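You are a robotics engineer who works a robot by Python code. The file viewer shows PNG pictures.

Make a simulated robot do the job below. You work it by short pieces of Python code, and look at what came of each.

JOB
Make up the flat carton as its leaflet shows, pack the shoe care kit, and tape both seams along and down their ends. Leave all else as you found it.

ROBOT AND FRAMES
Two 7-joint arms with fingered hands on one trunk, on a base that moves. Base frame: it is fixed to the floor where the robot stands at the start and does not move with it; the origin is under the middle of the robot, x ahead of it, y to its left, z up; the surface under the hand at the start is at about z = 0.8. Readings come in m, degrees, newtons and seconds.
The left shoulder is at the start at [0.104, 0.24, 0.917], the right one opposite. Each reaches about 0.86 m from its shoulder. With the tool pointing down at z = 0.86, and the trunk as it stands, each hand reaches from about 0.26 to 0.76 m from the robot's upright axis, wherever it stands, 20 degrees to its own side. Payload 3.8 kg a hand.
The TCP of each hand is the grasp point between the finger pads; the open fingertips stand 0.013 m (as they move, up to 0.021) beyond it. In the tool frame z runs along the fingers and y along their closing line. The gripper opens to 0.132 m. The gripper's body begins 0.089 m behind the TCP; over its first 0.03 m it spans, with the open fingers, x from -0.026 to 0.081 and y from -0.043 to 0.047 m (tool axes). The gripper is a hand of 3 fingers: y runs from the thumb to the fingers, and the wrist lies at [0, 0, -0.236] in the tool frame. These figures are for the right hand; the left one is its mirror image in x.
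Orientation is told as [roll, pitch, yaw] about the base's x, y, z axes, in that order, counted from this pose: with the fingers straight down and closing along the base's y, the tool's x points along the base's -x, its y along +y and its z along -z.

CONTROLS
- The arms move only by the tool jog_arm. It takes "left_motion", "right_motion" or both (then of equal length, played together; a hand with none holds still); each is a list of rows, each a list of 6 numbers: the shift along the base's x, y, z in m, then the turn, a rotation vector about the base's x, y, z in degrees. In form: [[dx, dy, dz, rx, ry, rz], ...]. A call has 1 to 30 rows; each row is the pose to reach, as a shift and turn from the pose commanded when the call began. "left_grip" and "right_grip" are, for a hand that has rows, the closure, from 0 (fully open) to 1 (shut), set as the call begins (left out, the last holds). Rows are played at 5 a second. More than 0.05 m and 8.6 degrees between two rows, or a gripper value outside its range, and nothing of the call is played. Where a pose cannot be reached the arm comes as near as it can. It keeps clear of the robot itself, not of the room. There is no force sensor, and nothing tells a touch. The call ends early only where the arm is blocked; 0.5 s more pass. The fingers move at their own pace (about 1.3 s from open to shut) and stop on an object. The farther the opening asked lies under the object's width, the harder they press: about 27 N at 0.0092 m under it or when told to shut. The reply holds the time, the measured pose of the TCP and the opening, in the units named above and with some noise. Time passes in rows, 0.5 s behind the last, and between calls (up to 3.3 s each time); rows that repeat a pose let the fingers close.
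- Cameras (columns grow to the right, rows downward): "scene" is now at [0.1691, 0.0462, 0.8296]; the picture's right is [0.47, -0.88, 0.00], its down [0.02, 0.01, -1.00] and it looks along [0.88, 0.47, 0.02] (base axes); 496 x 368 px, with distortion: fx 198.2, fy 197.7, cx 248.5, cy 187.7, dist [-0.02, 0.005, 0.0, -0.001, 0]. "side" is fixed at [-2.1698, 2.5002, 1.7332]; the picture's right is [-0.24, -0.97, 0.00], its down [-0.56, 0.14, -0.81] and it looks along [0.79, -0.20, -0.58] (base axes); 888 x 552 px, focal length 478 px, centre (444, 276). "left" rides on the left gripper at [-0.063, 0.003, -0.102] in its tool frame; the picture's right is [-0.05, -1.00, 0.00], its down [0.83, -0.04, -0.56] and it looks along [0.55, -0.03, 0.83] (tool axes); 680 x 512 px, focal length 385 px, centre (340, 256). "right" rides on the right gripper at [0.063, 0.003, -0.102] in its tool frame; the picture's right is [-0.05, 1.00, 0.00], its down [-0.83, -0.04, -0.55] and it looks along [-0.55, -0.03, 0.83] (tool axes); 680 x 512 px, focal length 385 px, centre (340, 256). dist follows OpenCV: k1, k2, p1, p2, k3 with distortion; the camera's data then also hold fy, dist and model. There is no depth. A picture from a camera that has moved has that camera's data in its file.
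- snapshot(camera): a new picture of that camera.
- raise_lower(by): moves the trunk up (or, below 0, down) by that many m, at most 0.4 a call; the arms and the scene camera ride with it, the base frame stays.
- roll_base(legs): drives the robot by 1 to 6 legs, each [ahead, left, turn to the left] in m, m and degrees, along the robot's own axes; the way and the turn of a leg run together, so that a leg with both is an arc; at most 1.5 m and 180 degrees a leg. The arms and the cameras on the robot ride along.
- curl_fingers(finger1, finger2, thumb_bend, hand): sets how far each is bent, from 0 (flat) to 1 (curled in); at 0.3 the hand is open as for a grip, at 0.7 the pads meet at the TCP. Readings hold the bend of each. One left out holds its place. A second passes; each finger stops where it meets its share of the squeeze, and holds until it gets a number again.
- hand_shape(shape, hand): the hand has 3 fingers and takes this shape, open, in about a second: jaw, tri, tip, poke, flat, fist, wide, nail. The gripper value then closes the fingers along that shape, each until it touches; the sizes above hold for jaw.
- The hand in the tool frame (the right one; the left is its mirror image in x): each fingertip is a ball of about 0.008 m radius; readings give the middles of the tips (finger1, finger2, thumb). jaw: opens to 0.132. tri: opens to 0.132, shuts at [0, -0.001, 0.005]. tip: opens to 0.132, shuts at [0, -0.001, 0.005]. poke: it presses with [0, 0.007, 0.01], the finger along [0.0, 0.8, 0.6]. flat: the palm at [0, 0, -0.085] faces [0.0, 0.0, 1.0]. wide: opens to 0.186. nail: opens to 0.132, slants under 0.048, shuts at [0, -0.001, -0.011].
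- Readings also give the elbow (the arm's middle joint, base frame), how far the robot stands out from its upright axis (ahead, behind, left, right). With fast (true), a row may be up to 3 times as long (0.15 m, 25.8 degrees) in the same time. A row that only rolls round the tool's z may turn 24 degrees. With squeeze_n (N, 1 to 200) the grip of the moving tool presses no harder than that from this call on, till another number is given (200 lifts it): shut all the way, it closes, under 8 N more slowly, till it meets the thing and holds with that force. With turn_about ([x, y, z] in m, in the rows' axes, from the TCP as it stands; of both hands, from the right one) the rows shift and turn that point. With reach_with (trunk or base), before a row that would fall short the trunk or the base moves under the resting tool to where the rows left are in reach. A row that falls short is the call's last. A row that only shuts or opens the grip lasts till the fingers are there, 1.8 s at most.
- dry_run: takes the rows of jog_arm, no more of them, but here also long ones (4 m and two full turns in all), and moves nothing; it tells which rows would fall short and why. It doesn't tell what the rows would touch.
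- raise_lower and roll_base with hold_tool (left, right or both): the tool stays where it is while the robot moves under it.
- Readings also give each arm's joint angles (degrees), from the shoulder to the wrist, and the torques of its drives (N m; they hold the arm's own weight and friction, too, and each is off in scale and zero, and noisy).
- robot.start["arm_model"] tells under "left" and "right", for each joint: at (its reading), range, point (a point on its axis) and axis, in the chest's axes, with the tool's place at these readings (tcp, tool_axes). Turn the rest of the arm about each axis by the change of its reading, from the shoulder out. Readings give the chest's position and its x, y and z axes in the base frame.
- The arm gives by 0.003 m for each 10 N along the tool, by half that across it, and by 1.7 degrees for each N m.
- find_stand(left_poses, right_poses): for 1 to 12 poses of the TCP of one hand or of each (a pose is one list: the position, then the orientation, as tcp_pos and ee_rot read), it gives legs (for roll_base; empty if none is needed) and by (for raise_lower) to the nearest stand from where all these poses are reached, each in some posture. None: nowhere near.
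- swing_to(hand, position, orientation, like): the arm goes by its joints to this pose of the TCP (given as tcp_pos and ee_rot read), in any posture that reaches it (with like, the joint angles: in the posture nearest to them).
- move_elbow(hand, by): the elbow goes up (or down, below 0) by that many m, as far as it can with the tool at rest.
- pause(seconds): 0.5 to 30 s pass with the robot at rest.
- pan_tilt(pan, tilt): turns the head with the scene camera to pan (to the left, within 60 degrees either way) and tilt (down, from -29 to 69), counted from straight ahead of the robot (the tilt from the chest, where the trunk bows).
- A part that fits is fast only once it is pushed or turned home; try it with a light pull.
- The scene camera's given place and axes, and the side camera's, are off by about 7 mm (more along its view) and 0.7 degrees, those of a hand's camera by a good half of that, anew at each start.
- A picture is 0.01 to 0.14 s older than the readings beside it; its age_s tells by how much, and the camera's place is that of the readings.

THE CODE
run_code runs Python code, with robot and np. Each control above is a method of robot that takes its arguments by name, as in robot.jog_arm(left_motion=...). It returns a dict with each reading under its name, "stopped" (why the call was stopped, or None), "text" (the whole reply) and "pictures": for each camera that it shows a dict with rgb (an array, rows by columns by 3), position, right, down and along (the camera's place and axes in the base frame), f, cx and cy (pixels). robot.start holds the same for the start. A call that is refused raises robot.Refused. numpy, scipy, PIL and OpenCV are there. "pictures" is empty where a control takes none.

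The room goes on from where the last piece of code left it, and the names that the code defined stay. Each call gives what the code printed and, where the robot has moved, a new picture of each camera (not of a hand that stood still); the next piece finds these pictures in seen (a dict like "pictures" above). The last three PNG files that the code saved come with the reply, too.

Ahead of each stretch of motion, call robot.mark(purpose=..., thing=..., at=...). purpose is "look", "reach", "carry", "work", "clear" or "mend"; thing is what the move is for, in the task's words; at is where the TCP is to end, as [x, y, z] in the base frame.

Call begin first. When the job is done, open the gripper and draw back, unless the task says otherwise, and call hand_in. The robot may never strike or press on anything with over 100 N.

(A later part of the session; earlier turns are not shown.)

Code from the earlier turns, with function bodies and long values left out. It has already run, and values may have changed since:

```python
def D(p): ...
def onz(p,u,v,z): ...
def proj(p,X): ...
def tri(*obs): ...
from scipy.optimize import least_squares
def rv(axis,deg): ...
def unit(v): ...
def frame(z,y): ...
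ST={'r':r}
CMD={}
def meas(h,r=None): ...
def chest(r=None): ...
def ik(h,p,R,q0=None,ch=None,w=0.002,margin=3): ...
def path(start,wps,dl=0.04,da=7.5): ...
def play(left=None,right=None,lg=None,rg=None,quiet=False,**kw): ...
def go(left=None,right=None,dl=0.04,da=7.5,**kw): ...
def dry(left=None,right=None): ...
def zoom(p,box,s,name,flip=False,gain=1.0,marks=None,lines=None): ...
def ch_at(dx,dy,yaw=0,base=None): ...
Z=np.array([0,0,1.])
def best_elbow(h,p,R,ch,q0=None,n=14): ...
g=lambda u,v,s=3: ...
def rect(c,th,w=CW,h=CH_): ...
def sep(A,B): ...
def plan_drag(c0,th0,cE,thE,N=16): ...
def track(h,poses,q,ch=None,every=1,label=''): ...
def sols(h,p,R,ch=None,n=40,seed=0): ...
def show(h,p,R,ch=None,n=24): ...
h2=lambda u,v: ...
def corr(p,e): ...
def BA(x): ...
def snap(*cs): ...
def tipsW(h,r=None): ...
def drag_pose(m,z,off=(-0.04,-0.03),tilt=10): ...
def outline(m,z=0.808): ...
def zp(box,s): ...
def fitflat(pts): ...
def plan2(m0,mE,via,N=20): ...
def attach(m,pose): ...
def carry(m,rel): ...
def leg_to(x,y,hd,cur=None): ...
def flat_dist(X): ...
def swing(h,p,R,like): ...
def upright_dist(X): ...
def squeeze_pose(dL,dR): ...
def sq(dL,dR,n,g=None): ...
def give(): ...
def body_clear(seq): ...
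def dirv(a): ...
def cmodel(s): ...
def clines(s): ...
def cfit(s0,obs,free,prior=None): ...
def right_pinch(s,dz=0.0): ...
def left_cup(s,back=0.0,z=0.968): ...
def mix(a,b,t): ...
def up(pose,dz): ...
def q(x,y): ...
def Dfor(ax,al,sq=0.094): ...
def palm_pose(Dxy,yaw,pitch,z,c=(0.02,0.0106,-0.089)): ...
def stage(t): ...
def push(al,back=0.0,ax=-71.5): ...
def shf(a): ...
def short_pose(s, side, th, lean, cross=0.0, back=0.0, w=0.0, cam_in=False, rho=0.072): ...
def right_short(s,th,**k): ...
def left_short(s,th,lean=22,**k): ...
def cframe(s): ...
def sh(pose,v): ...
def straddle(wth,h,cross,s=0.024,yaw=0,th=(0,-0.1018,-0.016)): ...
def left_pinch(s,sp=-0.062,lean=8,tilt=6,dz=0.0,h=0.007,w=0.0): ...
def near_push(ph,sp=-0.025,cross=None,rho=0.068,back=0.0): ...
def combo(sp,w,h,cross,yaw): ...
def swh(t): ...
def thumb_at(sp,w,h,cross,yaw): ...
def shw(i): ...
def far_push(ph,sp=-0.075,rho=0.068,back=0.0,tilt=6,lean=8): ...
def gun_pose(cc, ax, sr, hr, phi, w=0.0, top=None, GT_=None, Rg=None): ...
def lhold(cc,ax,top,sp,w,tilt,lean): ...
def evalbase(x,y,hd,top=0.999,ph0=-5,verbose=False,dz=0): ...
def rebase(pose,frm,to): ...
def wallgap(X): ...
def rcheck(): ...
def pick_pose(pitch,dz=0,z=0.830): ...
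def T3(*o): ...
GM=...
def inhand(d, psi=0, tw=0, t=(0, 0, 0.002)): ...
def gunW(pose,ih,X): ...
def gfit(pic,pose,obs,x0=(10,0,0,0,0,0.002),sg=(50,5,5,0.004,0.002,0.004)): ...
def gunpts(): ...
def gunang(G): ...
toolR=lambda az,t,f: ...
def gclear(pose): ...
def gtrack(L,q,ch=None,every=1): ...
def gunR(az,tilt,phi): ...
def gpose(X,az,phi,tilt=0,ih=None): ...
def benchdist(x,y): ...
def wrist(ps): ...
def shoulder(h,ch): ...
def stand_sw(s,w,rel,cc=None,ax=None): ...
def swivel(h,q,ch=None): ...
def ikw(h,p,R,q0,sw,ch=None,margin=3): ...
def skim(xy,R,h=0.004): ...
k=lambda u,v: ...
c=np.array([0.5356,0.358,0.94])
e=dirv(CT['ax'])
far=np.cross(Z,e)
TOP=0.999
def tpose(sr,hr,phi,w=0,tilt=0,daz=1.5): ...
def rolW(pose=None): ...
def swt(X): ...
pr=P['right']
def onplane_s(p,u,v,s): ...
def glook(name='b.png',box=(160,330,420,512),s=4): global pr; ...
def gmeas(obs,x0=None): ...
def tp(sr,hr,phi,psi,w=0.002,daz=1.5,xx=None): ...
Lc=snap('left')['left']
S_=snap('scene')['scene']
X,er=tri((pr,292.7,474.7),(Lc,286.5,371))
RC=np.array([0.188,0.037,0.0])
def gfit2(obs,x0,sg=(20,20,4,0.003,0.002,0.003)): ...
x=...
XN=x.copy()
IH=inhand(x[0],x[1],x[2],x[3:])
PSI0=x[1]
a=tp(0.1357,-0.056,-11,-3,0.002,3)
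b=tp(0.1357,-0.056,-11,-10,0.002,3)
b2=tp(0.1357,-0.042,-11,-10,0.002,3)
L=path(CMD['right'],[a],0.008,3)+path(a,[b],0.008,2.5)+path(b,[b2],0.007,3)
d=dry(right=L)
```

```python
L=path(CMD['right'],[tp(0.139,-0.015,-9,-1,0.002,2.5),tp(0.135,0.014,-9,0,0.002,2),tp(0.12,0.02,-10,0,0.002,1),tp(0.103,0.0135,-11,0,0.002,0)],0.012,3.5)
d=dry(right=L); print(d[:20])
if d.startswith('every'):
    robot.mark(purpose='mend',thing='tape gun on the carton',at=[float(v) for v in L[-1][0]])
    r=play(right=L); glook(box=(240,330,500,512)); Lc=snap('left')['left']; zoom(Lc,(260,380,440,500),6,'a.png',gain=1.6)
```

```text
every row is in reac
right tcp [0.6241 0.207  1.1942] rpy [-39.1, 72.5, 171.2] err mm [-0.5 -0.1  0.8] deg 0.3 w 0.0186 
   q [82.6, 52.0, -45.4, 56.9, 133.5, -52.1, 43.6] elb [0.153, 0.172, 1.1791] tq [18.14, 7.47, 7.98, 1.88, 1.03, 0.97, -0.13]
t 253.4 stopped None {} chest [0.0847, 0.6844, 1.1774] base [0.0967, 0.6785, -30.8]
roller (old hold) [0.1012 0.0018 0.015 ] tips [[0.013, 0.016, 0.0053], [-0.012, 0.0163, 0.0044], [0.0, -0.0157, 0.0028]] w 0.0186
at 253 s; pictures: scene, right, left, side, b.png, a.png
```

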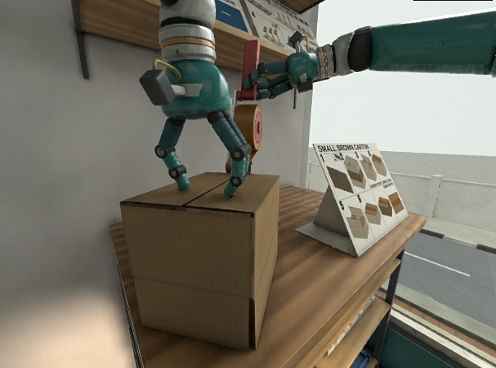

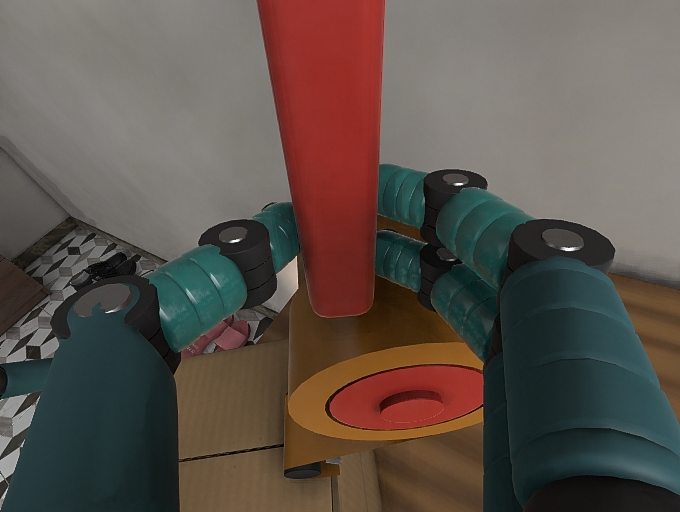

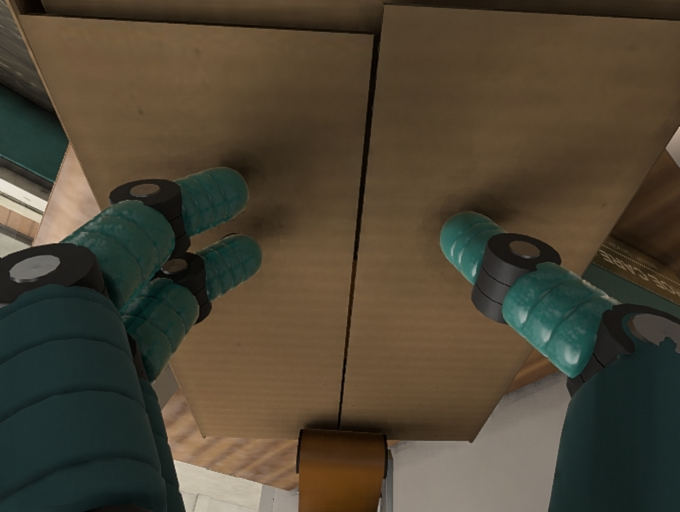

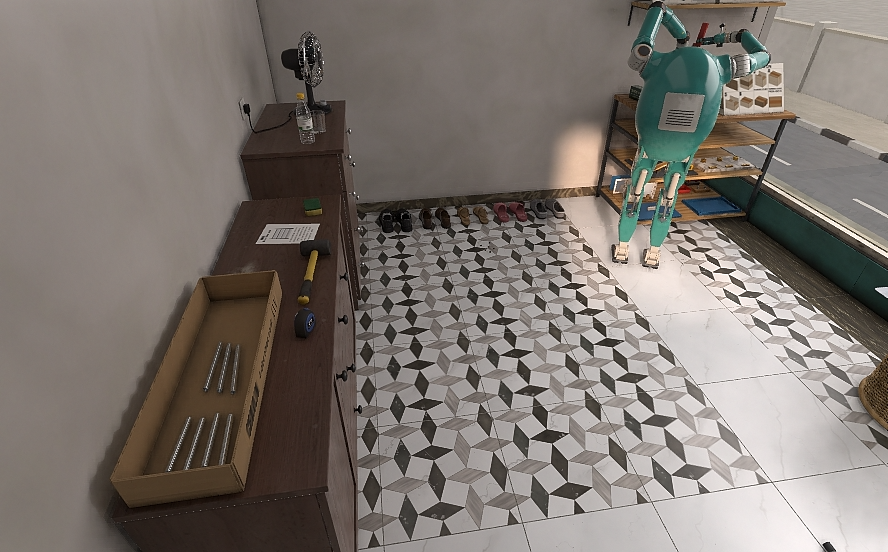

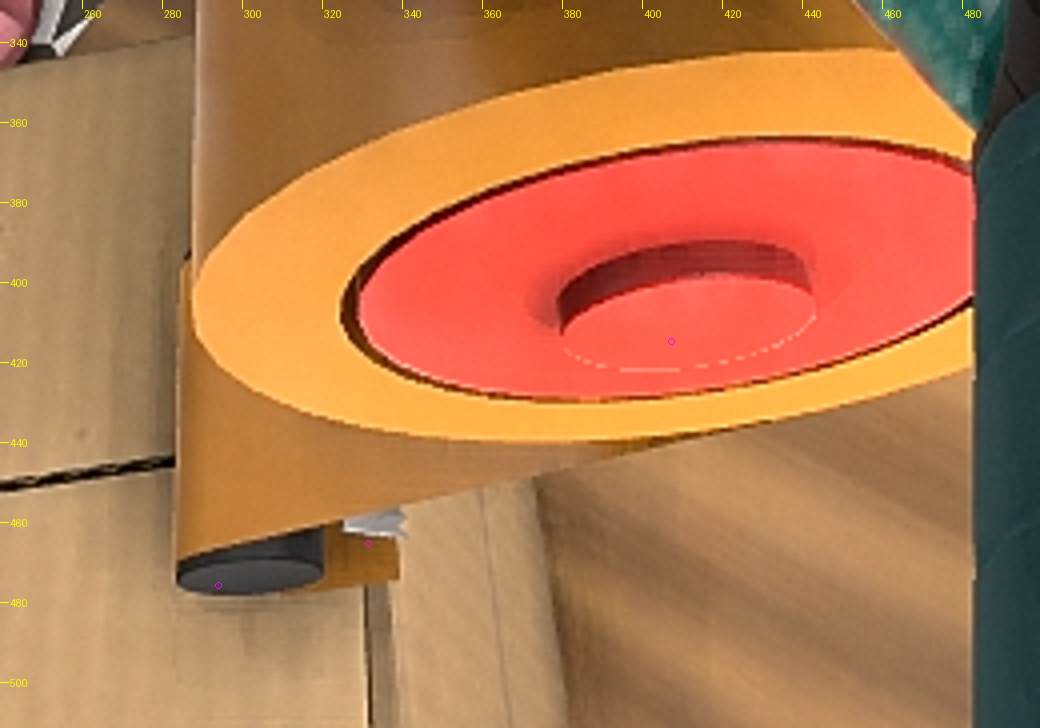

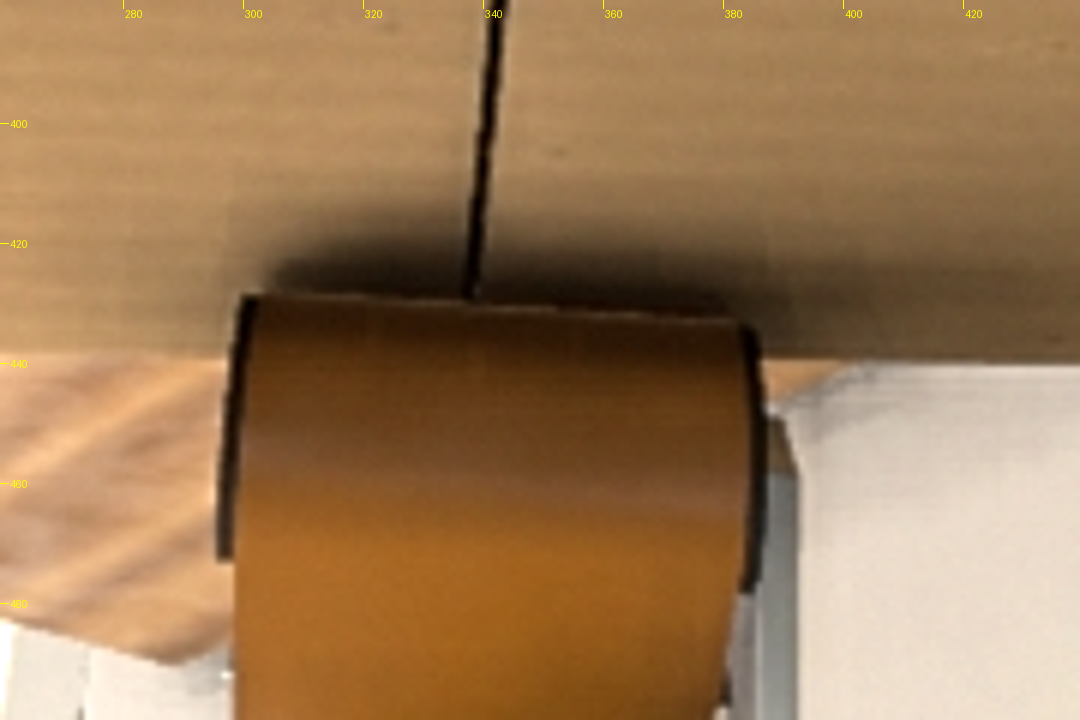

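```python
x=gfit2([(pr,'hub',(412,410)),(pr,'rol',(302,473.5)),(pr,'hf',(343,317)),(pr,'bld',(341,464)),(Lc,'rol',(297.5,451))],XN)
PSI0=x[1]; XN=x.copy()
L=[tp(0.102,0.009,-10,PSI0,0.002,0.5),tp(0.097,0.0075,-9.5,PSI0,0.002,0.5)]; L+=path(L[-1],[tp(0.02,0.0075,-8,PSI0,0.002,0.5)],0.011,3)
robot.mark(purpose='work',thing='tape gun on the carton',at=[float(v) for v in L[-1][0]])
r=play(right=L); glook(box=(240,330,500,512)); Lc=snap('left')['left']; zoom(Lc,(260,320,440,440),6,'a.png',gain=1.6)
```

```text
[13.4698 -1.1398  3.4734 -0.0035 -0.      0.0087] res [-0.2  0.7  1.4 -0.1  0.2 -0.2 -1.2 -1.6 -1.3 -0.1] roller [0.1059 0.0035 0.0108] [32.5 -0.3 -9.8]
right tcp [0.5767 0.2844 1.1948] rpy [-33.9, 73.3, 176.0] err mm [ 1.5 -0.1  1.8] deg 0.1 w 0.0186 
   q [77.3, 63.9, -48.5, 88.6, 126.1, -34.9, 61.0] elb [0.0886, 0.1446, 1.1856] tq [14.97, 7.47, 9.16, 0.54, 0.32, 1.16, -0.07]
t 256.0 stopped None {} chest [0.0848, 0.6846, 1.1774] base [0.0967, 0.6786, -30.8]
roller (old hold) [0.0159 0.0015 0.0134] tips [[0.013, 0.016, 0.0053], [-0.0113, 0.0152, 0.0043], [0.0, -0.0157, 0.0028]] w 0.0186
at 256 s; pictures: scene, right, left, side, b.png, a.png
```

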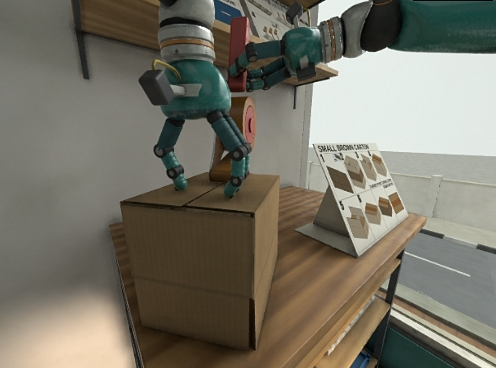

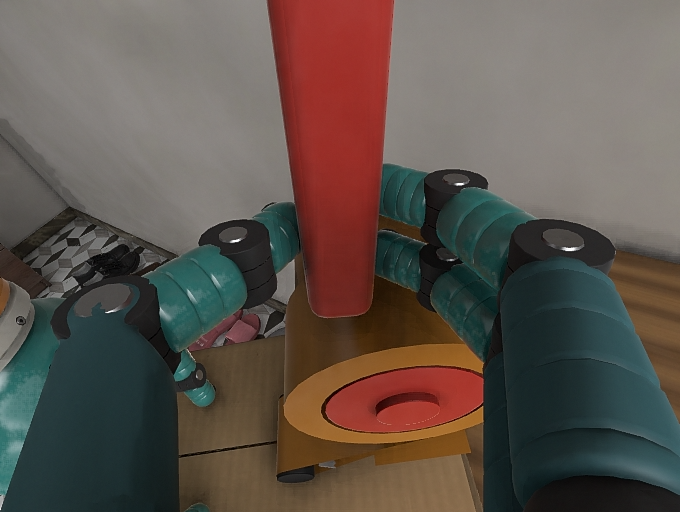

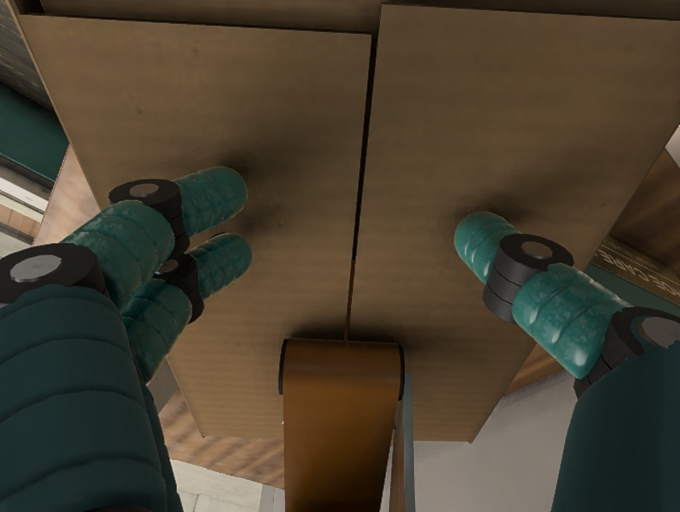

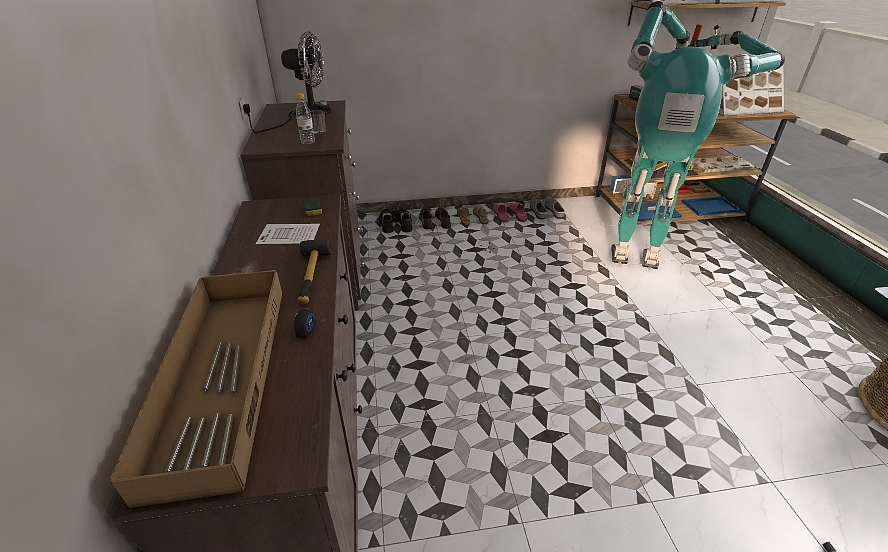

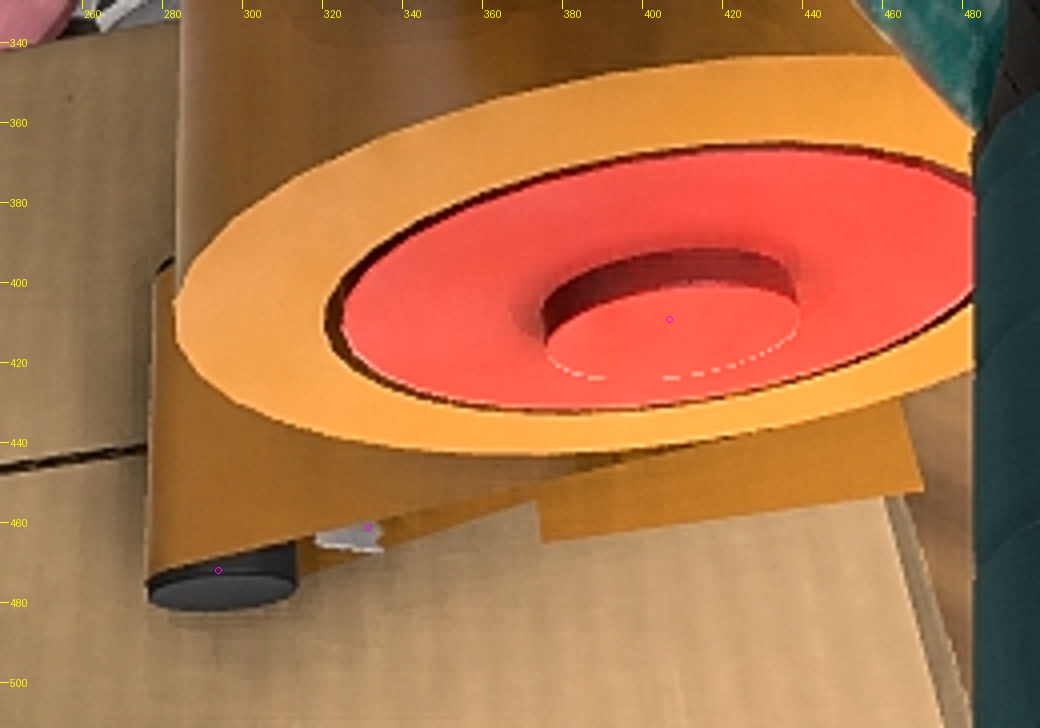

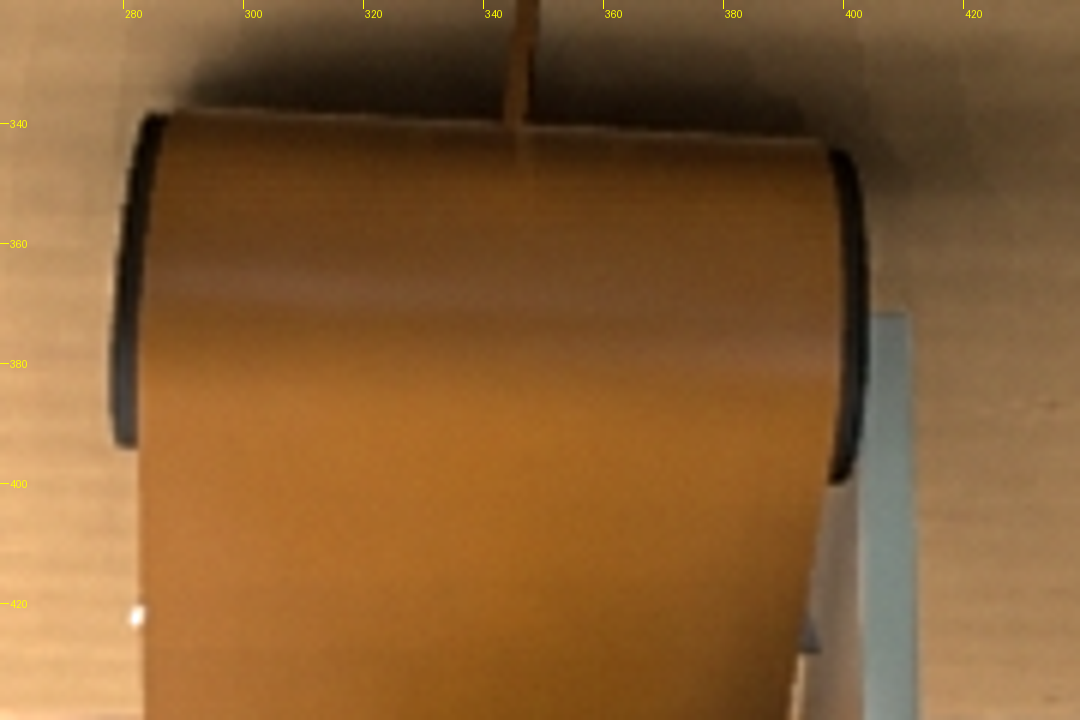

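```python
r=go(right=[sh(CMD['right'],-Z*0.007+far*0.001)],dl=0.004); glook(box=(240,330,500,512))
```

```text
right tcp [0.5751 0.2835 1.1885] rpy [-35.6, 73.2, 174.3] err mm [-0.9 -1.6  2.5] deg 0.6 w 0.0189 
   q [76.1, 63.5, -48.1, 88.7, 126.3, -34.6, 60.3] elb [0.0871, 0.1484, 1.1769] tq [13.64, 5.82, 6.72, 0.62, -0.08, 0.32, -0.42]
t 256.9 stopped None {} chest [0.0845, 0.6848, 1.1775] base [0.0967, 0.6786, -30.8]
roller (old hold) [0.0144 0.0004 0.0077] tips [[0.0119, 0.0173, 0.0044], [-0.0121, 0.016, 0.0049], [0.0, -0.0157, 0.0028]] w 0.0189
at 257 s; pictures: scene, right, side, b.png
```

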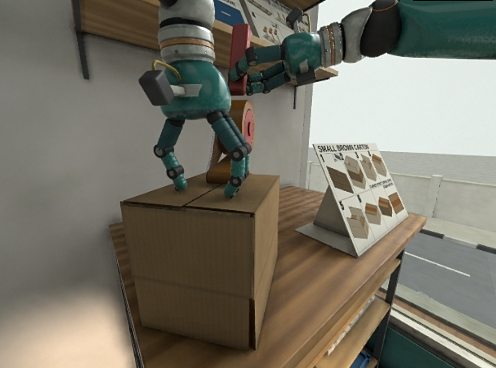

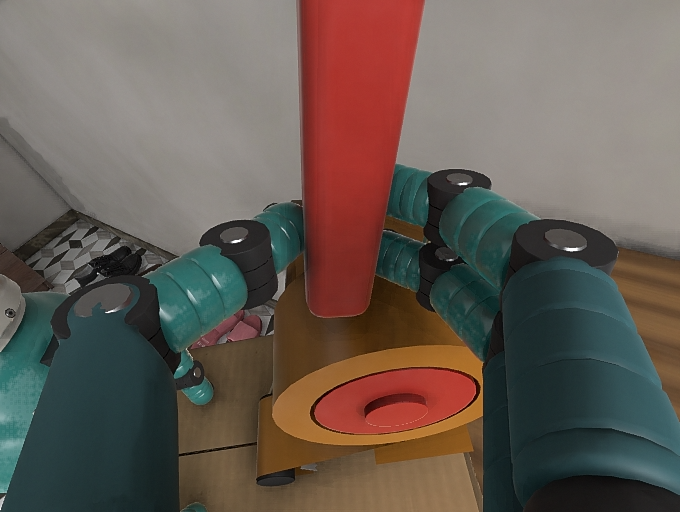

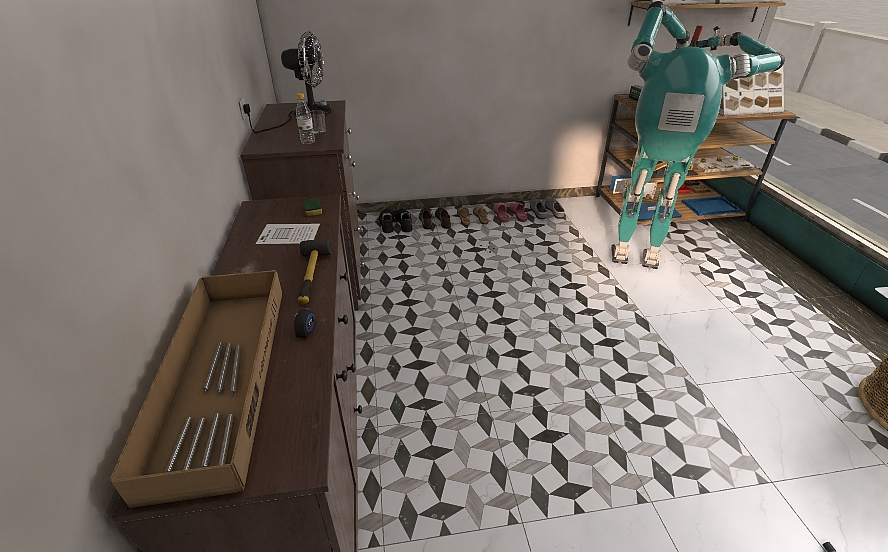

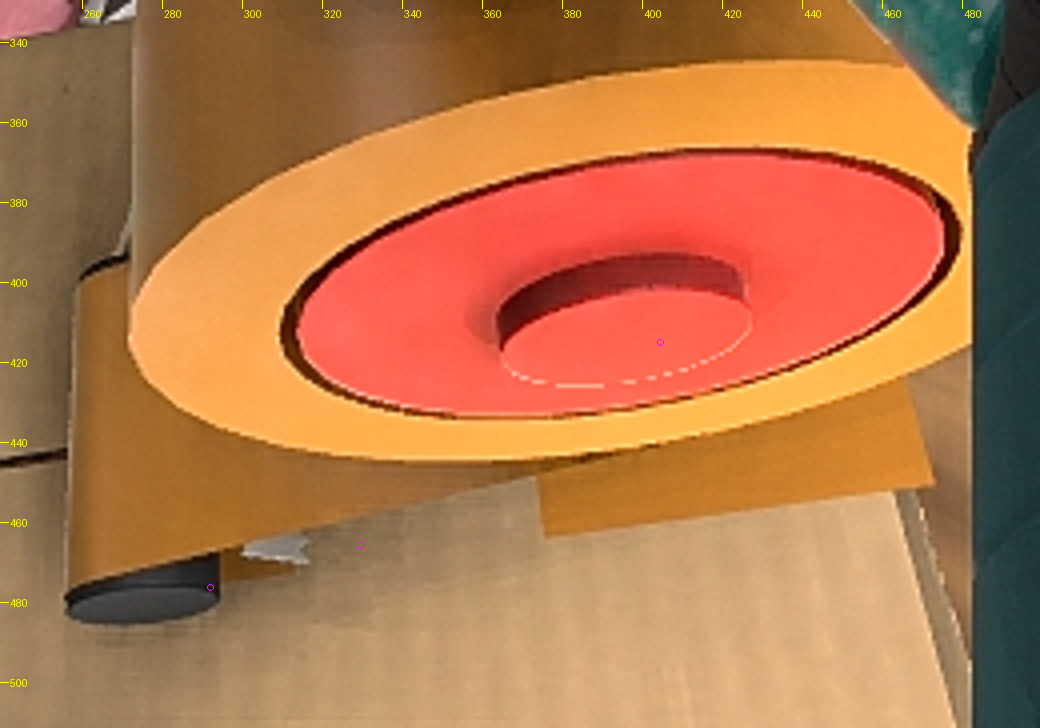

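```python
def lside(sp=-0.055,w=0.06,tilt=20,lean=-3,dz=0.0,top=None,cc=None):
    R=frame(unit(-Z+e*np.tan(np.radians(lean))-far*np.tan(np.radians(tilt))),-e)
    cc=c if cc is None else cc
    return np.r_[cc[:2],(TOP if top is None else top)+0.0145+dz]+e*sp+far*w,R
def tipsP(pose,hw=0.048,left=True):
    T=np.array([[-0.012,hw,0.005],[0.012,hw,0.005],[0,-hw,0.004]]); return pose[0]+T@pose[1].T
for ln in(-3,0,3): print(ln,[swt(t) for t in tipsP(lside(lean=ln))])
LS=lside(lean=3)
T1=tuple(ST['r']['robot x, y, heading']); T2=stand_sw(-0.70,-0.01,-12); print(T2)
ch1=chest()
ql=track('left',path(CMD['left'],[sh(LS,Z*0.02),LS],0.04,15),ST['r']['left_joint angles'],every=3)[-1]
A=path(tp(0.075,0.006,4,0),[tp(-0.06,0.006,4,0),tp(-0.10,0.006,24,0)],0.04,8)
qq=gtrack(A,ST['r']['right_joint angles'],every=3)
print('base move')
for f in (0.25,0.5,0.75,1):
    ch=ch_at(*(np.array(T1)*(1-f)+np.array(T2)*f)); qq=gtrack(A[-1:],qq,ch); ql=track('left',[LS],ql,ch,label='L')[-1]
B=path(A[-1],[tp(-0.12,0.006,50,0),tp(-0.131,-0.003,100,0),tp(-0.131,-0.06,103,0)],0.04,10)
qq=gtrack(B,qq,ch,every=2)
```

```text
-3 [array([-0.1032,  0.0704,  0.0079]), array([-0.1032,  0.0478,  0.0161]), array([-0.0073,  0.0578,  0.0085])]
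0 [array([-0.103 ,  0.0696,  0.0057]), array([-0.103 ,  0.047 ,  0.0139]), array([-0.007 ,  0.0586,  0.0107])]
3 [array([-0.1027,  0.0688,  0.0035]), array([-0.1027,  0.0462,  0.0117]), array([-0.0069,  0.0594,  0.013 ])]
(0.158, 0.948, -70.2)
 0 [ 136.   30. -127.   87.  -40.   47.  101.] 0.0 0.0 {'leaf': 0.322, 'shelf': 0.225, 'table': 0.265} elb [0.46 0.71 1.39]
 3 [ 124.   42. -112.   83.  -44.   56.   50.] 0.0 0.0 {'leaf': 0.345, 'shelf': 0.164, 'table': 0.274} elb [0.51 0.77 1.34]
 6 [ 115.   42. -104.   73.  -43.   66.   14.] 0.0 0.0 {'leaf': 0.352, 'shelf': 0.132, 'table': 0.26} elb [0.53 0.77 1.3 ]
0 [0.565 0.301 1.201] [ 77.  67. -49.  96. 119. -30.  57.] 0.0 0.0 {'leaf': 0.204, 'shelf': 0.243, 'table': 0.376} elb [0.08 0.14 1.19] {'z': np.float64(0.192), 'leaf': 0.171, 'shelf': 0.168, 'win': np.float64(0.648)}
3 [0.512 0.387 1.201] [ 83.  75. -59. 119.  88. -18.  97.] 0.0 0.0 {'leaf': 0.286, 'shelf': 0.301, 'table': 0.376} elb [0.04 0.14 1.23] {'z': np.float64(0.192), 'leaf': 0.244, 'shelf': 0.228, 'win': np.float64(0.729)}
6 [0.453 0.478 1.197] [ 71.  64. -41. 141.  43. -44. 120.] 0.0 0.0 {'leaf': 0.385, 'shelf': 0.37, 'table': 0.368} elb [0.08 0.15 1.16] {'z': np.float64(0.193), 'leaf': 0.314, 'shelf': 0.288, 'win': np.float64(0.794)}
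base move
0 [0.453 0.478 1.197] [ 76.  68. -49. 131.  63. -25. 100.] 0.0 0.0 {'leaf': 0.387, 'shelf': 0.37, 'table': 0.368} elb [-0.01  0.22  1.19] {'z': np.float64(0.193), 'leaf': 0.314, 'shelf': 0.288, 'win': np.float64(0.794)}
L 0 [ 115.   45. -106.   74.  -43.   63.   20.] 0.0 0.0 {'leaf': 0.352, 'shelf': 0.132, 'table': 0.26} elb [0.57 0.78 1.3 ]
0 [0.453 0.478 1.197] [ 70.  55. -38. 115.  98. -34.  56.] 0.0 0.0 {'leaf': 0.387, 'shelf': 0.37, 'table': 0.368} elb [-0.03  0.32  1.13] {'z': np.float64(0.193), 'leaf': 0.314, 'shelf': 0.288, 'win': np.float64(0.794)}
L 0 [ 114.   48. -108.   72.  -43.   62.   25.] 0.0 0.0 {'leaf': 0.352, 'shelf': 0.132, 'table': 0.26} elb [0.59 0.78 1.3 ]
0 [0.453 0.478 1.197] [ 72.  41. -34.  95. 112. -48.  32.] 0.0 0.0 {'leaf': 0.387, 'shelf': 0.37, 'table': 0.368} elb [-0.02  0.42  1.11] {'z': np.float64(0.193), 'leaf': 0.314, 'shelf': 0.288, 'win': np.float64(0.794)}
L 0 [ 113.   51. -110.   68.  -43.   62.   28.] 0.0 0.0 {'leaf': 0.352, 'shelf': 0.132, 'table': 0.26} elb [0.61 0.78 1.3 ]
0 [0.453 0.478 1.197] [ 81.  27. -32.  68. 120. -62.  13.] 0.0 0.0 {'leaf': 0.387, 'shelf': 0.37, 'table': 0.368} elb [0.01 0.53 1.12] {'z': np.float64(0.193), 'leaf': 0.314, 'shelf': 0.288, 'win': np.float64(0.794)}
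L 0 [ 112.   54. -112.   63.  -42.   63.   30.] 0.0 0.0 {'leaf': 0.352, 'shelf': 0.132, 'table': 0.26} elb [0.61 0.78 1.29]
0 [0.435 0.505 1.184] [ 74.  30. -32.  82. 116. -57.  11.] 0.0 0.0 {'leaf': 0.416, 'shelf': 0.395, 'table': 0.353} elb [-0.02  0.53  1.09] {'z': np.float64(0.188), 'leaf': 0.335, 'shelf': 0.301, 'win': np.float64(0.812)}
2 [0.399 0.561 1.157] [ 61.  34. -30. 103. 108. -48.   3.] 0.0 0.0 {'leaf': 0.474, 'shelf': 0.447, 'table': 1.0} elb [-0.07  0.55  1.04] {'z': np.float64(0.192), 'leaf': 0.368, 'shelf': 0.328, 'win': np.float64(0.852)}
4 [0.381 0.589 1.094] [ 47.  31. -29. 110. 104. -44. -24.] 0.0 0.0 {'leaf': 0.49, 'shelf': 0.497, 'table': 1.0} elb [-0.1   0.6   0.97] {'z': np.float64(0.181), 'leaf': 0.357, 'shelf': 0.36, 'win': np.float64(0.843)}
6 [0.363 0.617 1.03 ] [ 33.  25. -28. 110. 106. -47. -58.] 0.0 0.0 {'leaf': 0.504, 'shelf': 0.553, 'table': 1.0} elb [-0.11  0.67  0.91] {'z': np.float64(0.182), 'leaf': 0.364, 'shelf': 0.398, 'win': np.float64(0.849)}
8 [0.354 0.631 0.965] [ 24.  20. -26. 103. 110. -53. -85.] 0.0 0.0 {'leaf': 0.499, 'shelf': 0.601, 'table': 1.0} elb [-0.11  0.72  0.88] {'z': np.float64(0.136), 'leaf': 0.374, 'shelf': 0.442, 'win': np.float64(0.86)}
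9 [0.354 0.631 0.931] [ 22.  18. -26.  98. 112. -56. -93.] 0.0 0.0 {'leaf': 0.49, 'shelf': 0.622, 'table': 1.0} elb [-0.1   0.73  0.88] {'z': np.float64(0.1), 'leaf': 0.372, 'shelf': 0.464, 'win': np.float64(0.86)}
at 257 s; pictures: none, as the robot has not moved
```

```python
PSI0=0.3
# unloaded calibration: at TCP z 1.1948, hand lean -8, the roller just touched
pz=tp(0.02,0.0075,-8,-1.14,0.002,0.5); print('virtual hr at touch',swt(gunW((pz[0]+Z*0.0018,pz[1]),inhand(XN[0],PSI0,XN[2],XN[3:]),RC)[0]))
HT=swt(gunW((pz[0]+Z*0.0018,pz[1]),inhand(XN[0],PSI0,XN[2],XN[3:]),RC)[0])[2]
L=[tp(0.022,HT+0.004,-7,PSI0,0.003,0.5),tp(0.045,HT+0.008,-3,PSI0,0.003,0.5),tp(0.075,HT+0.007,2,PSI0,0.003,0.5),tp(0.088,HT+0.001,3,PSI0,0.003,0.5),tp(0.088,HT-0.0075,4,PSI0,0.003,0.5)]
robot.mark(purpose='mend',thing='tape gun on the carton',at=[float(v) for v in L[-1][0]])
r=play(right=L); glook(box=(240,330,500,512))
LS=lside(sp=-0.062,lean=-3,dz=-0.005)
Ll=[sh(CMD['left'],Z*0.014)]; Ll+=path(Ll[0],[sh(LS,Z*0.022)],0.03,8.2)+[sh(LS,Z*0.008),LS]
print(dry(left=Ll)[:200])
```

```text
virtual hr at touch [0.0155 0.0022 0.0109]
right tcp [0.5892 0.2609 1.2037] rpy [18.6, 76.6, -133.0] err mm [-1.1 -0.4  5.8] deg 0.5 w 0.0188 
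   q [77.2, 62.1, -46.2, 84.4, 123.8, -35.5, 47.8] elb [0.0987, 0.1498, 1.1762] tq [13.04, 6.54, 5.01, 1.49, -0.11, -0.03, -0.1]
t 258.4 stopped None {} chest [0.0845, 0.6847, 1.1773] base [0.0967, 0.6785, -30.8]
roller (old hold) [0.0869 0.0016 0.0115] tips [[0.0119, 0.0173, 0.0044], [-0.0121, 0.016, 0.0049], [0.0, -0.0157, 0.0028]] w 0.0188
every row is in reach
left fingertips at the last pose, as now bent (base frame): [[0.541, 0.482, 1.001], [0.522, 0.47, 1.01], [0.573, 0.407, 1.003]]
at 258 s; pictures: scene, right, side, b.png
```

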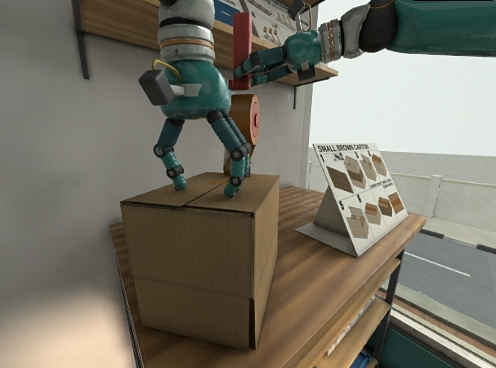

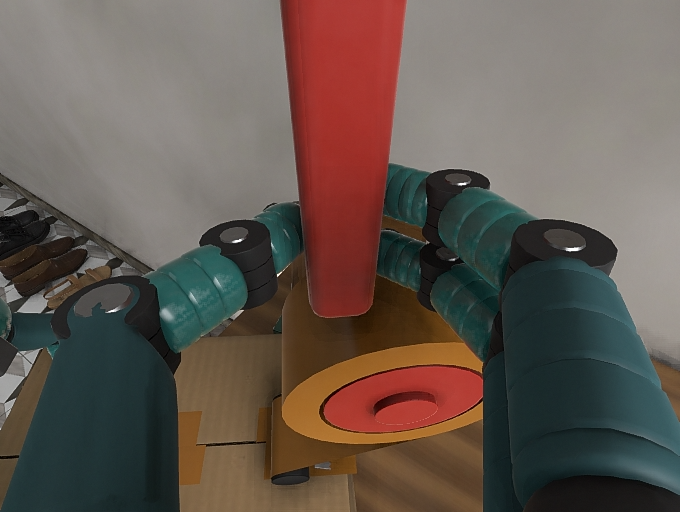

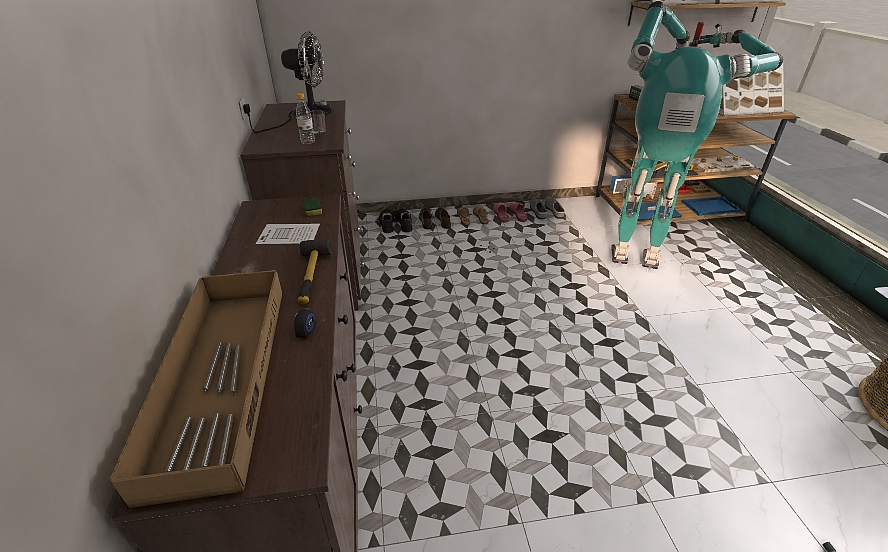

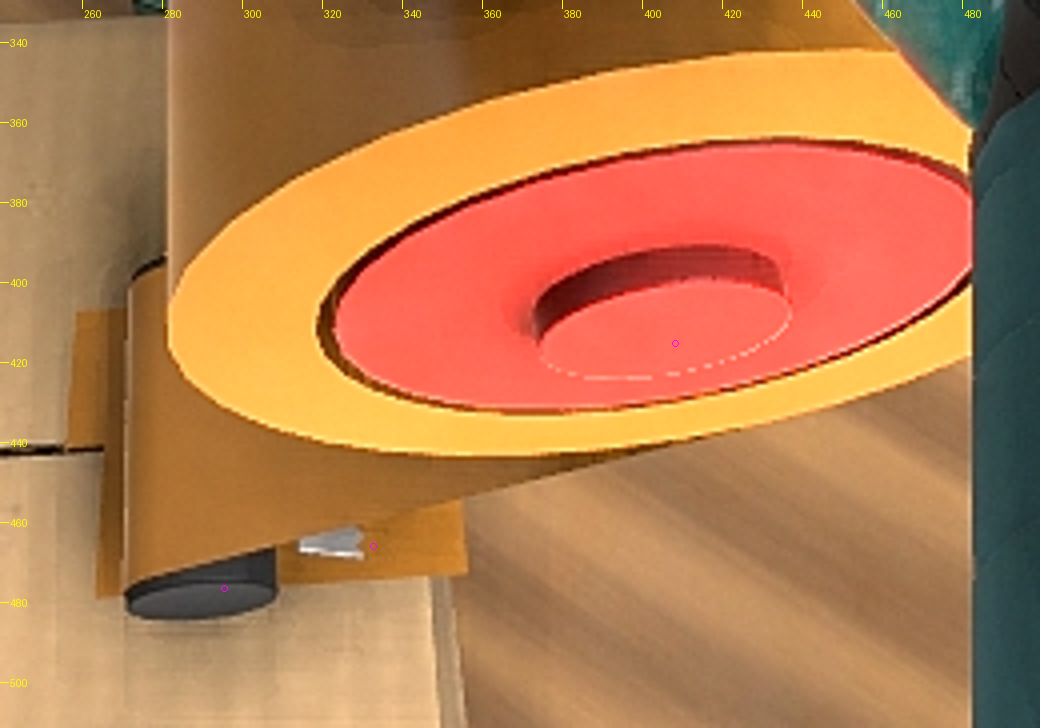

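```python
robot.mark(purpose='work',thing='carton',at=[float(v) for v in LS[0]])
r=play(left=Ll,lg=0.47); print([swt(t) for t in tipsW('left')])
```

```text
left tcp [0.5536 0.4421 1.0145] rpy [3.0, 20.1, 32.0] err mm [-0.3 -0.2  6. ] deg 0.2 w 0.0692 
   q [113.7, 38.5, -103.0, 66.2, -41.4, 74.8, 11.4] elb [0.5305, 0.7517, 1.2912] tq [15.47, 1.43, 2.49, -0.55, -0.64, -0.46, -0.01]
t 261.9 stopped None {} chest [0.0825, 0.6849, 1.1762] base [0.0967, 0.6786, -30.8]
[array([-0.1066,  0.0699,  0.0085]), array([-0.1043,  0.0479,  0.018 ]), array([-0.0177,  0.0571,  0.0089])]
at 262 s; pictures: scene, left, side
```

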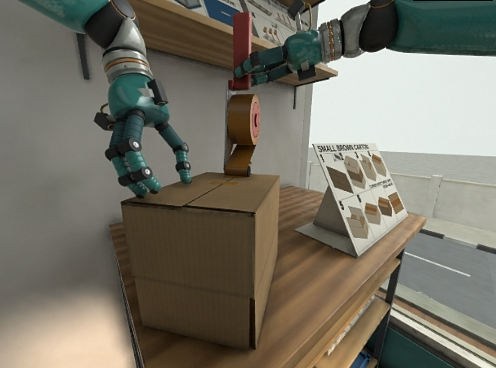

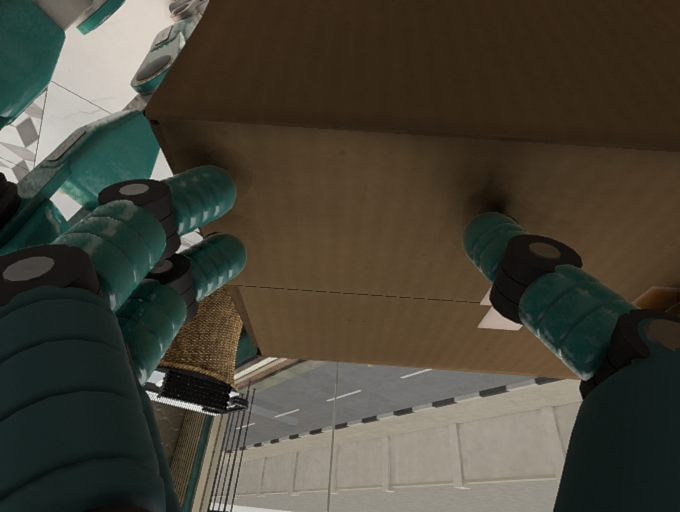

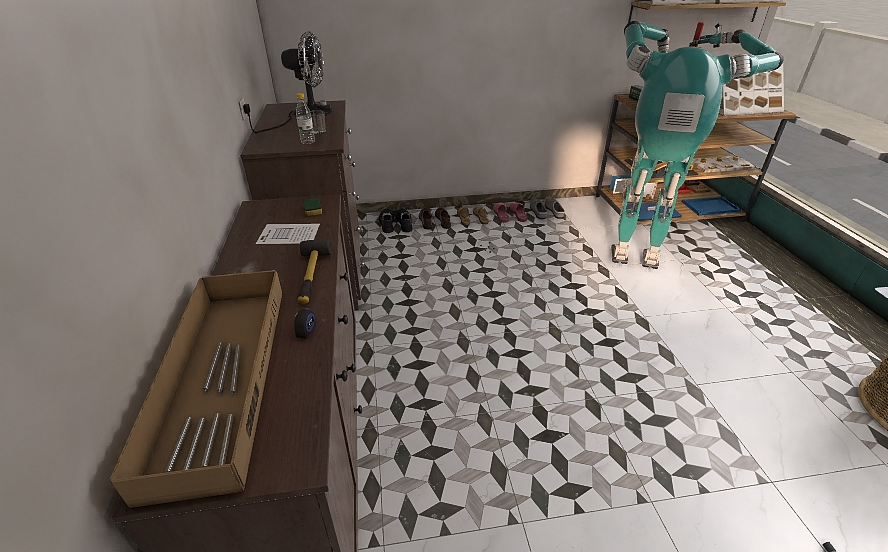

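```python
L=path(CMD['right'],[tp(0.0,HT-0.008,5,PSI0,0.003,0.5),tp(-0.103,HT-0.008,11,PSI0,0.003,0.5)],0.0125,3)
d=dry(right=L); print(d[:200],len(L))
if d.startswith('every'):
    robot.mark(purpose='work',thing='tape gun on the carton',at=[float(v) for v in L[-1][0]])
    r=play(right=L); glook(box=(240,330,500,512))
```

```text
every row is in reach
right fingertips at the last pose, as now bent (base frame): [[0.49, 0.435, 1.213], [0.487, 0.429, 1.19], [0.472, 0.459, 1.196]] 18
right tcp [0.4764 0.443  1.2058] rpy [45.0, 73.1, -107.3] err mm [-0.4 -0.9  7. ] deg 0.9 w 0.0188 
   q [82.2, 73.7, -54.8, 133.0, 50.1, -27.3, 130.6] elb [0.05, 0.1405, 1.2215] tq [7.91, 4.58, 3.82, -0.02, 0.4, 0.06, 0.14]
t 266.0 stopped None {} chest [0.0827, 0.6849, 1.1763] base [0.0967, 0.6786, -30.8]
roller (old hold) [-0.1014  0.0023  0.0122] tips [[0.0127, 0.0156, 0.0047], [-0.0121, 0.016, 0.0049], [0.0, -0.0157, 0.0028]] w 0.0188
at 266 s; pictures: scene, right, side, b.png
```

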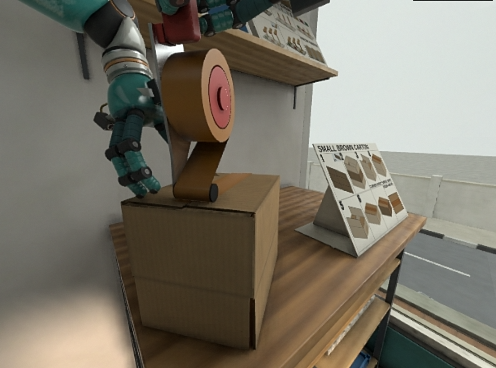

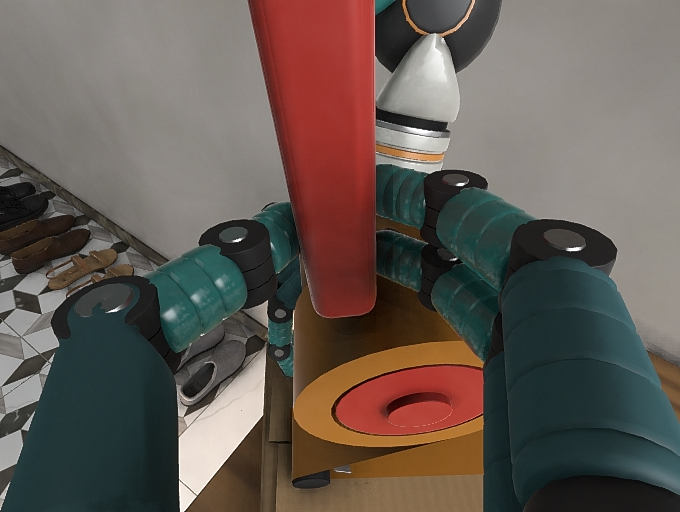

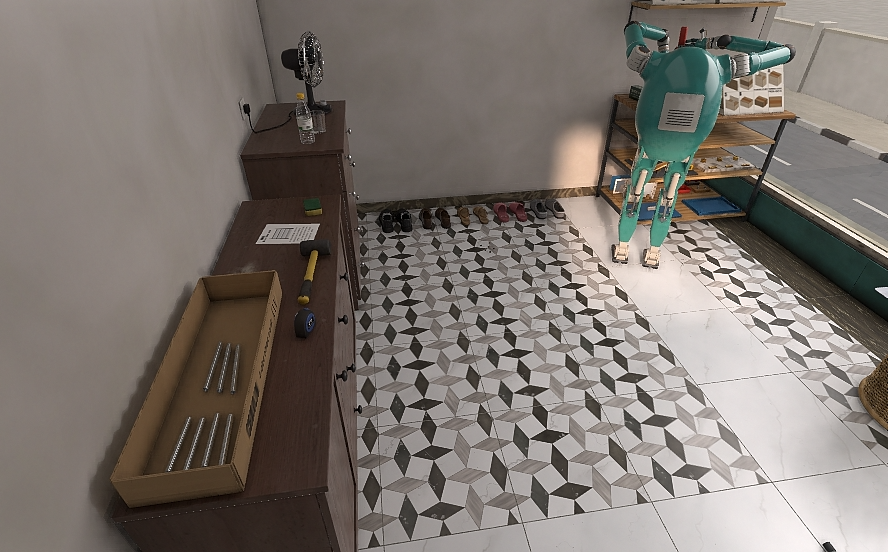

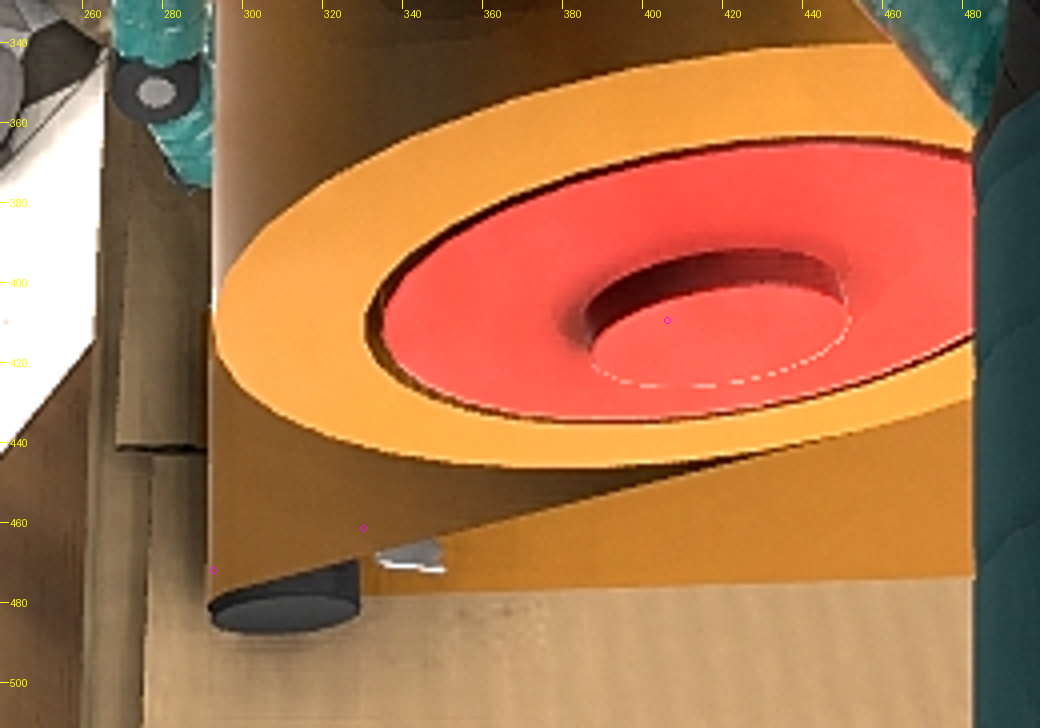

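```python
S_=snap('scene')['scene']; zoom(S_,(110,20,310,240),4.5,'s.png',gain=1.6)
x=gfit2([(pr,'hub',(420,413)),(pr,'rol',(311,483)),(pr,'hf',(346,316)),(pr,'bld',(350,472)),(S_,'rol',(213.5,193))],XN)
T2=stand_sw(-0.69,-0.06,-5); print(T2,leg_to(*T2))
def arcpose(cur,leg,f):
    th=np.radians(leg[2]*f); M=np.eye(2) if abs(th)<1e-6 else np.array([[np.sin(th),-(1-np.cos(th))],[1-np.cos(th),np.sin(th)]])/th
    d=rv(Z,cur[2])[:2,:2]@(M@(np.array(leg[:2])*f)); return (cur[0]+d[0],cur[1]+d[1],cur[2]+leg[2]*f)
qq=ST['r']['right_joint angles']; ql=ST['r']['left_joint angles']; cur=ST['r']['robot x, y, heading']; leg=leg_to(*T2)
for f in np.linspace(0.125,1,8):
    ch=ch_at(*arcpose(cur,leg,f)); qq,e1,e2=ik('right',*meas('right'),qq,ch); ql,e3,e4=ik('left',*meas('left'),ql,ch); print(np.round(qq),round(e1,1),np.round(ql),round(e3,1))
B=path(CMD['right'],[tp(-0.12,0.006,50,0),tp(-0.131,-0.003,100,0),tp(-0.131,-0.06,103,0)],0.04,10)
qq=gtrack(B,qq,ch,every=2)
print([np.round(gunW(b,IH,[-0.111,0,0])[0]-np.array([T2[0],T2[1],0]),2) for b in B[-6:]], np.array(S_['position'])-np.array([cur[0],cur[1],0]))
```

```text
[11.5238 -3.0624  3.7194 -0.0047  0.0003  0.0077] res [-0.3  0.4  1.1  0.5  0.2 -0.2 -1.2 -0.8  0.6 -0.2] roller [-0.089  -0.004   0.0096] [32.4  1.5 14.9]
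(0.121, 0.913, -63.2) [-0.15693946108844017, 0.18002133931874015, -32.400000000000006]
[ 88.  74. -63. 127.  61. -18. 120.] 0.0 [ 113.   39. -104.   64.  -41.   75.   13.] 0.0
[ 89.  71. -65. 119.  85. -15.  93.] 0.0 [ 112.   39. -104.   61.  -41.   75.   14.] 0.0
[ 82.  63. -55. 111. 103. -22.  70.] 0.0 [ 112.   40. -105.   58.  -40.   75.   14.] 0.0
[ 80.  56. -49. 103. 112. -30.  56.] 0.0 [ 111.   41. -105.   56.  -40.   76.   15.] 0.0
[ 79.  50. -46.  94. 117. -37.  46.] 0.0 [ 110.   42. -106.   53.  -40.   76.   16.] 0.0
[ 80.  43. -43.  85. 121. -44.  38.] 0.0 [ 110.   43. -106.   51.  -40.   76.   17.] 0.0
[ 83.  37. -42.  74. 125. -51.  30.] 0.0 [ 109.   44. -107.   50.  -39.   76.   19.] 0.0
[ 86.  31. -41.  62. 127. -58.  23.] 0.0 [ 108.   45. -107.   48.  -39.   76.   20.] 0.0
0 [0.457 0.473 1.188] [ 79.  36. -41.  79. 122. -49.  22.] 0.0 0.0 {'leaf': 0.379, 'shelf': 0.368, 'table': 0.361} elb [-0.02  0.46  1.13] {'z': np.float64(0.182), 'leaf': 0.311, 'shelf': 0.292, 'win': np.float64(0.792)}
2 [0.419 0.532 1.168] [ 69.  42. -41. 102. 111. -36.  16.] 0.0 0.0 {'leaf': 0.443, 'shelf': 0.421, 'table': 0.335} elb [-0.08  0.47  1.09] {'z': np.float64(0.184), 'leaf': 0.355, 'shelf': 0.316, 'win': np.float64(0.831)}
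4 [0.39  0.575 1.126] [ 58.  44. -42. 116. 100. -27.   2.] 0.0 0.0 {'leaf': 0.482, 'shelf': 0.471, 'table': 1.0} elb [-0.12  0.49  1.05] {'z': np.float64(0.185), 'leaf': 0.361, 'shelf': 0.344, 'win': np.float64(0.846)}
6 [0.372 0.603 1.062] [ 43.  39. -40. 119. 100. -25. -31.] 0.0 0.0 {'leaf': 0.497, 'shelf': 0.525, 'table': 1.0} elb [-0.14  0.54  0.98] {'z': np.float64(0.18), 'leaf': 0.358, 'shelf': 0.378, 'win': np.float64(0.844)}
8 [0.354 0.631 0.998] [ 26.  29. -35. 115. 107. -33. -74.] 0.0 0.0 {'leaf': 0.509, 'shelf': 0.581, 'table': 1.0} elb [-0.15  0.62  0.91] {'z': np.float64(0.173), 'leaf': 0.375, 'shelf': 0.421, 'win': np.float64(0.86)}
10 [0.354 0.631 0.931] [ 20.  23. -33. 105. 113. -42. -94.] 0.0 0.0 {'leaf': 0.49, 'shelf': 0.622, 'table': 1.0} elb [-0.14  0.67  0.88] {'z': np.float64(0.1), 'leaf': 0.372, 'shelf': 0.464, 'win': np.float64(0.86)}
[array([ 0.21, -0.24,  1.13]), array([ 0.2 , -0.22,  1.08]), array([ 0.19, -0.2 ,  1.03]), array([ 0.18, -0.19,  0.98]), array([ 0.18, -0.19,  0.95]), array([ 0.18, -0.19,  0.91])] [ 0.162  -0.1275  1.0764]
at 266 s; pictures: s.png
```

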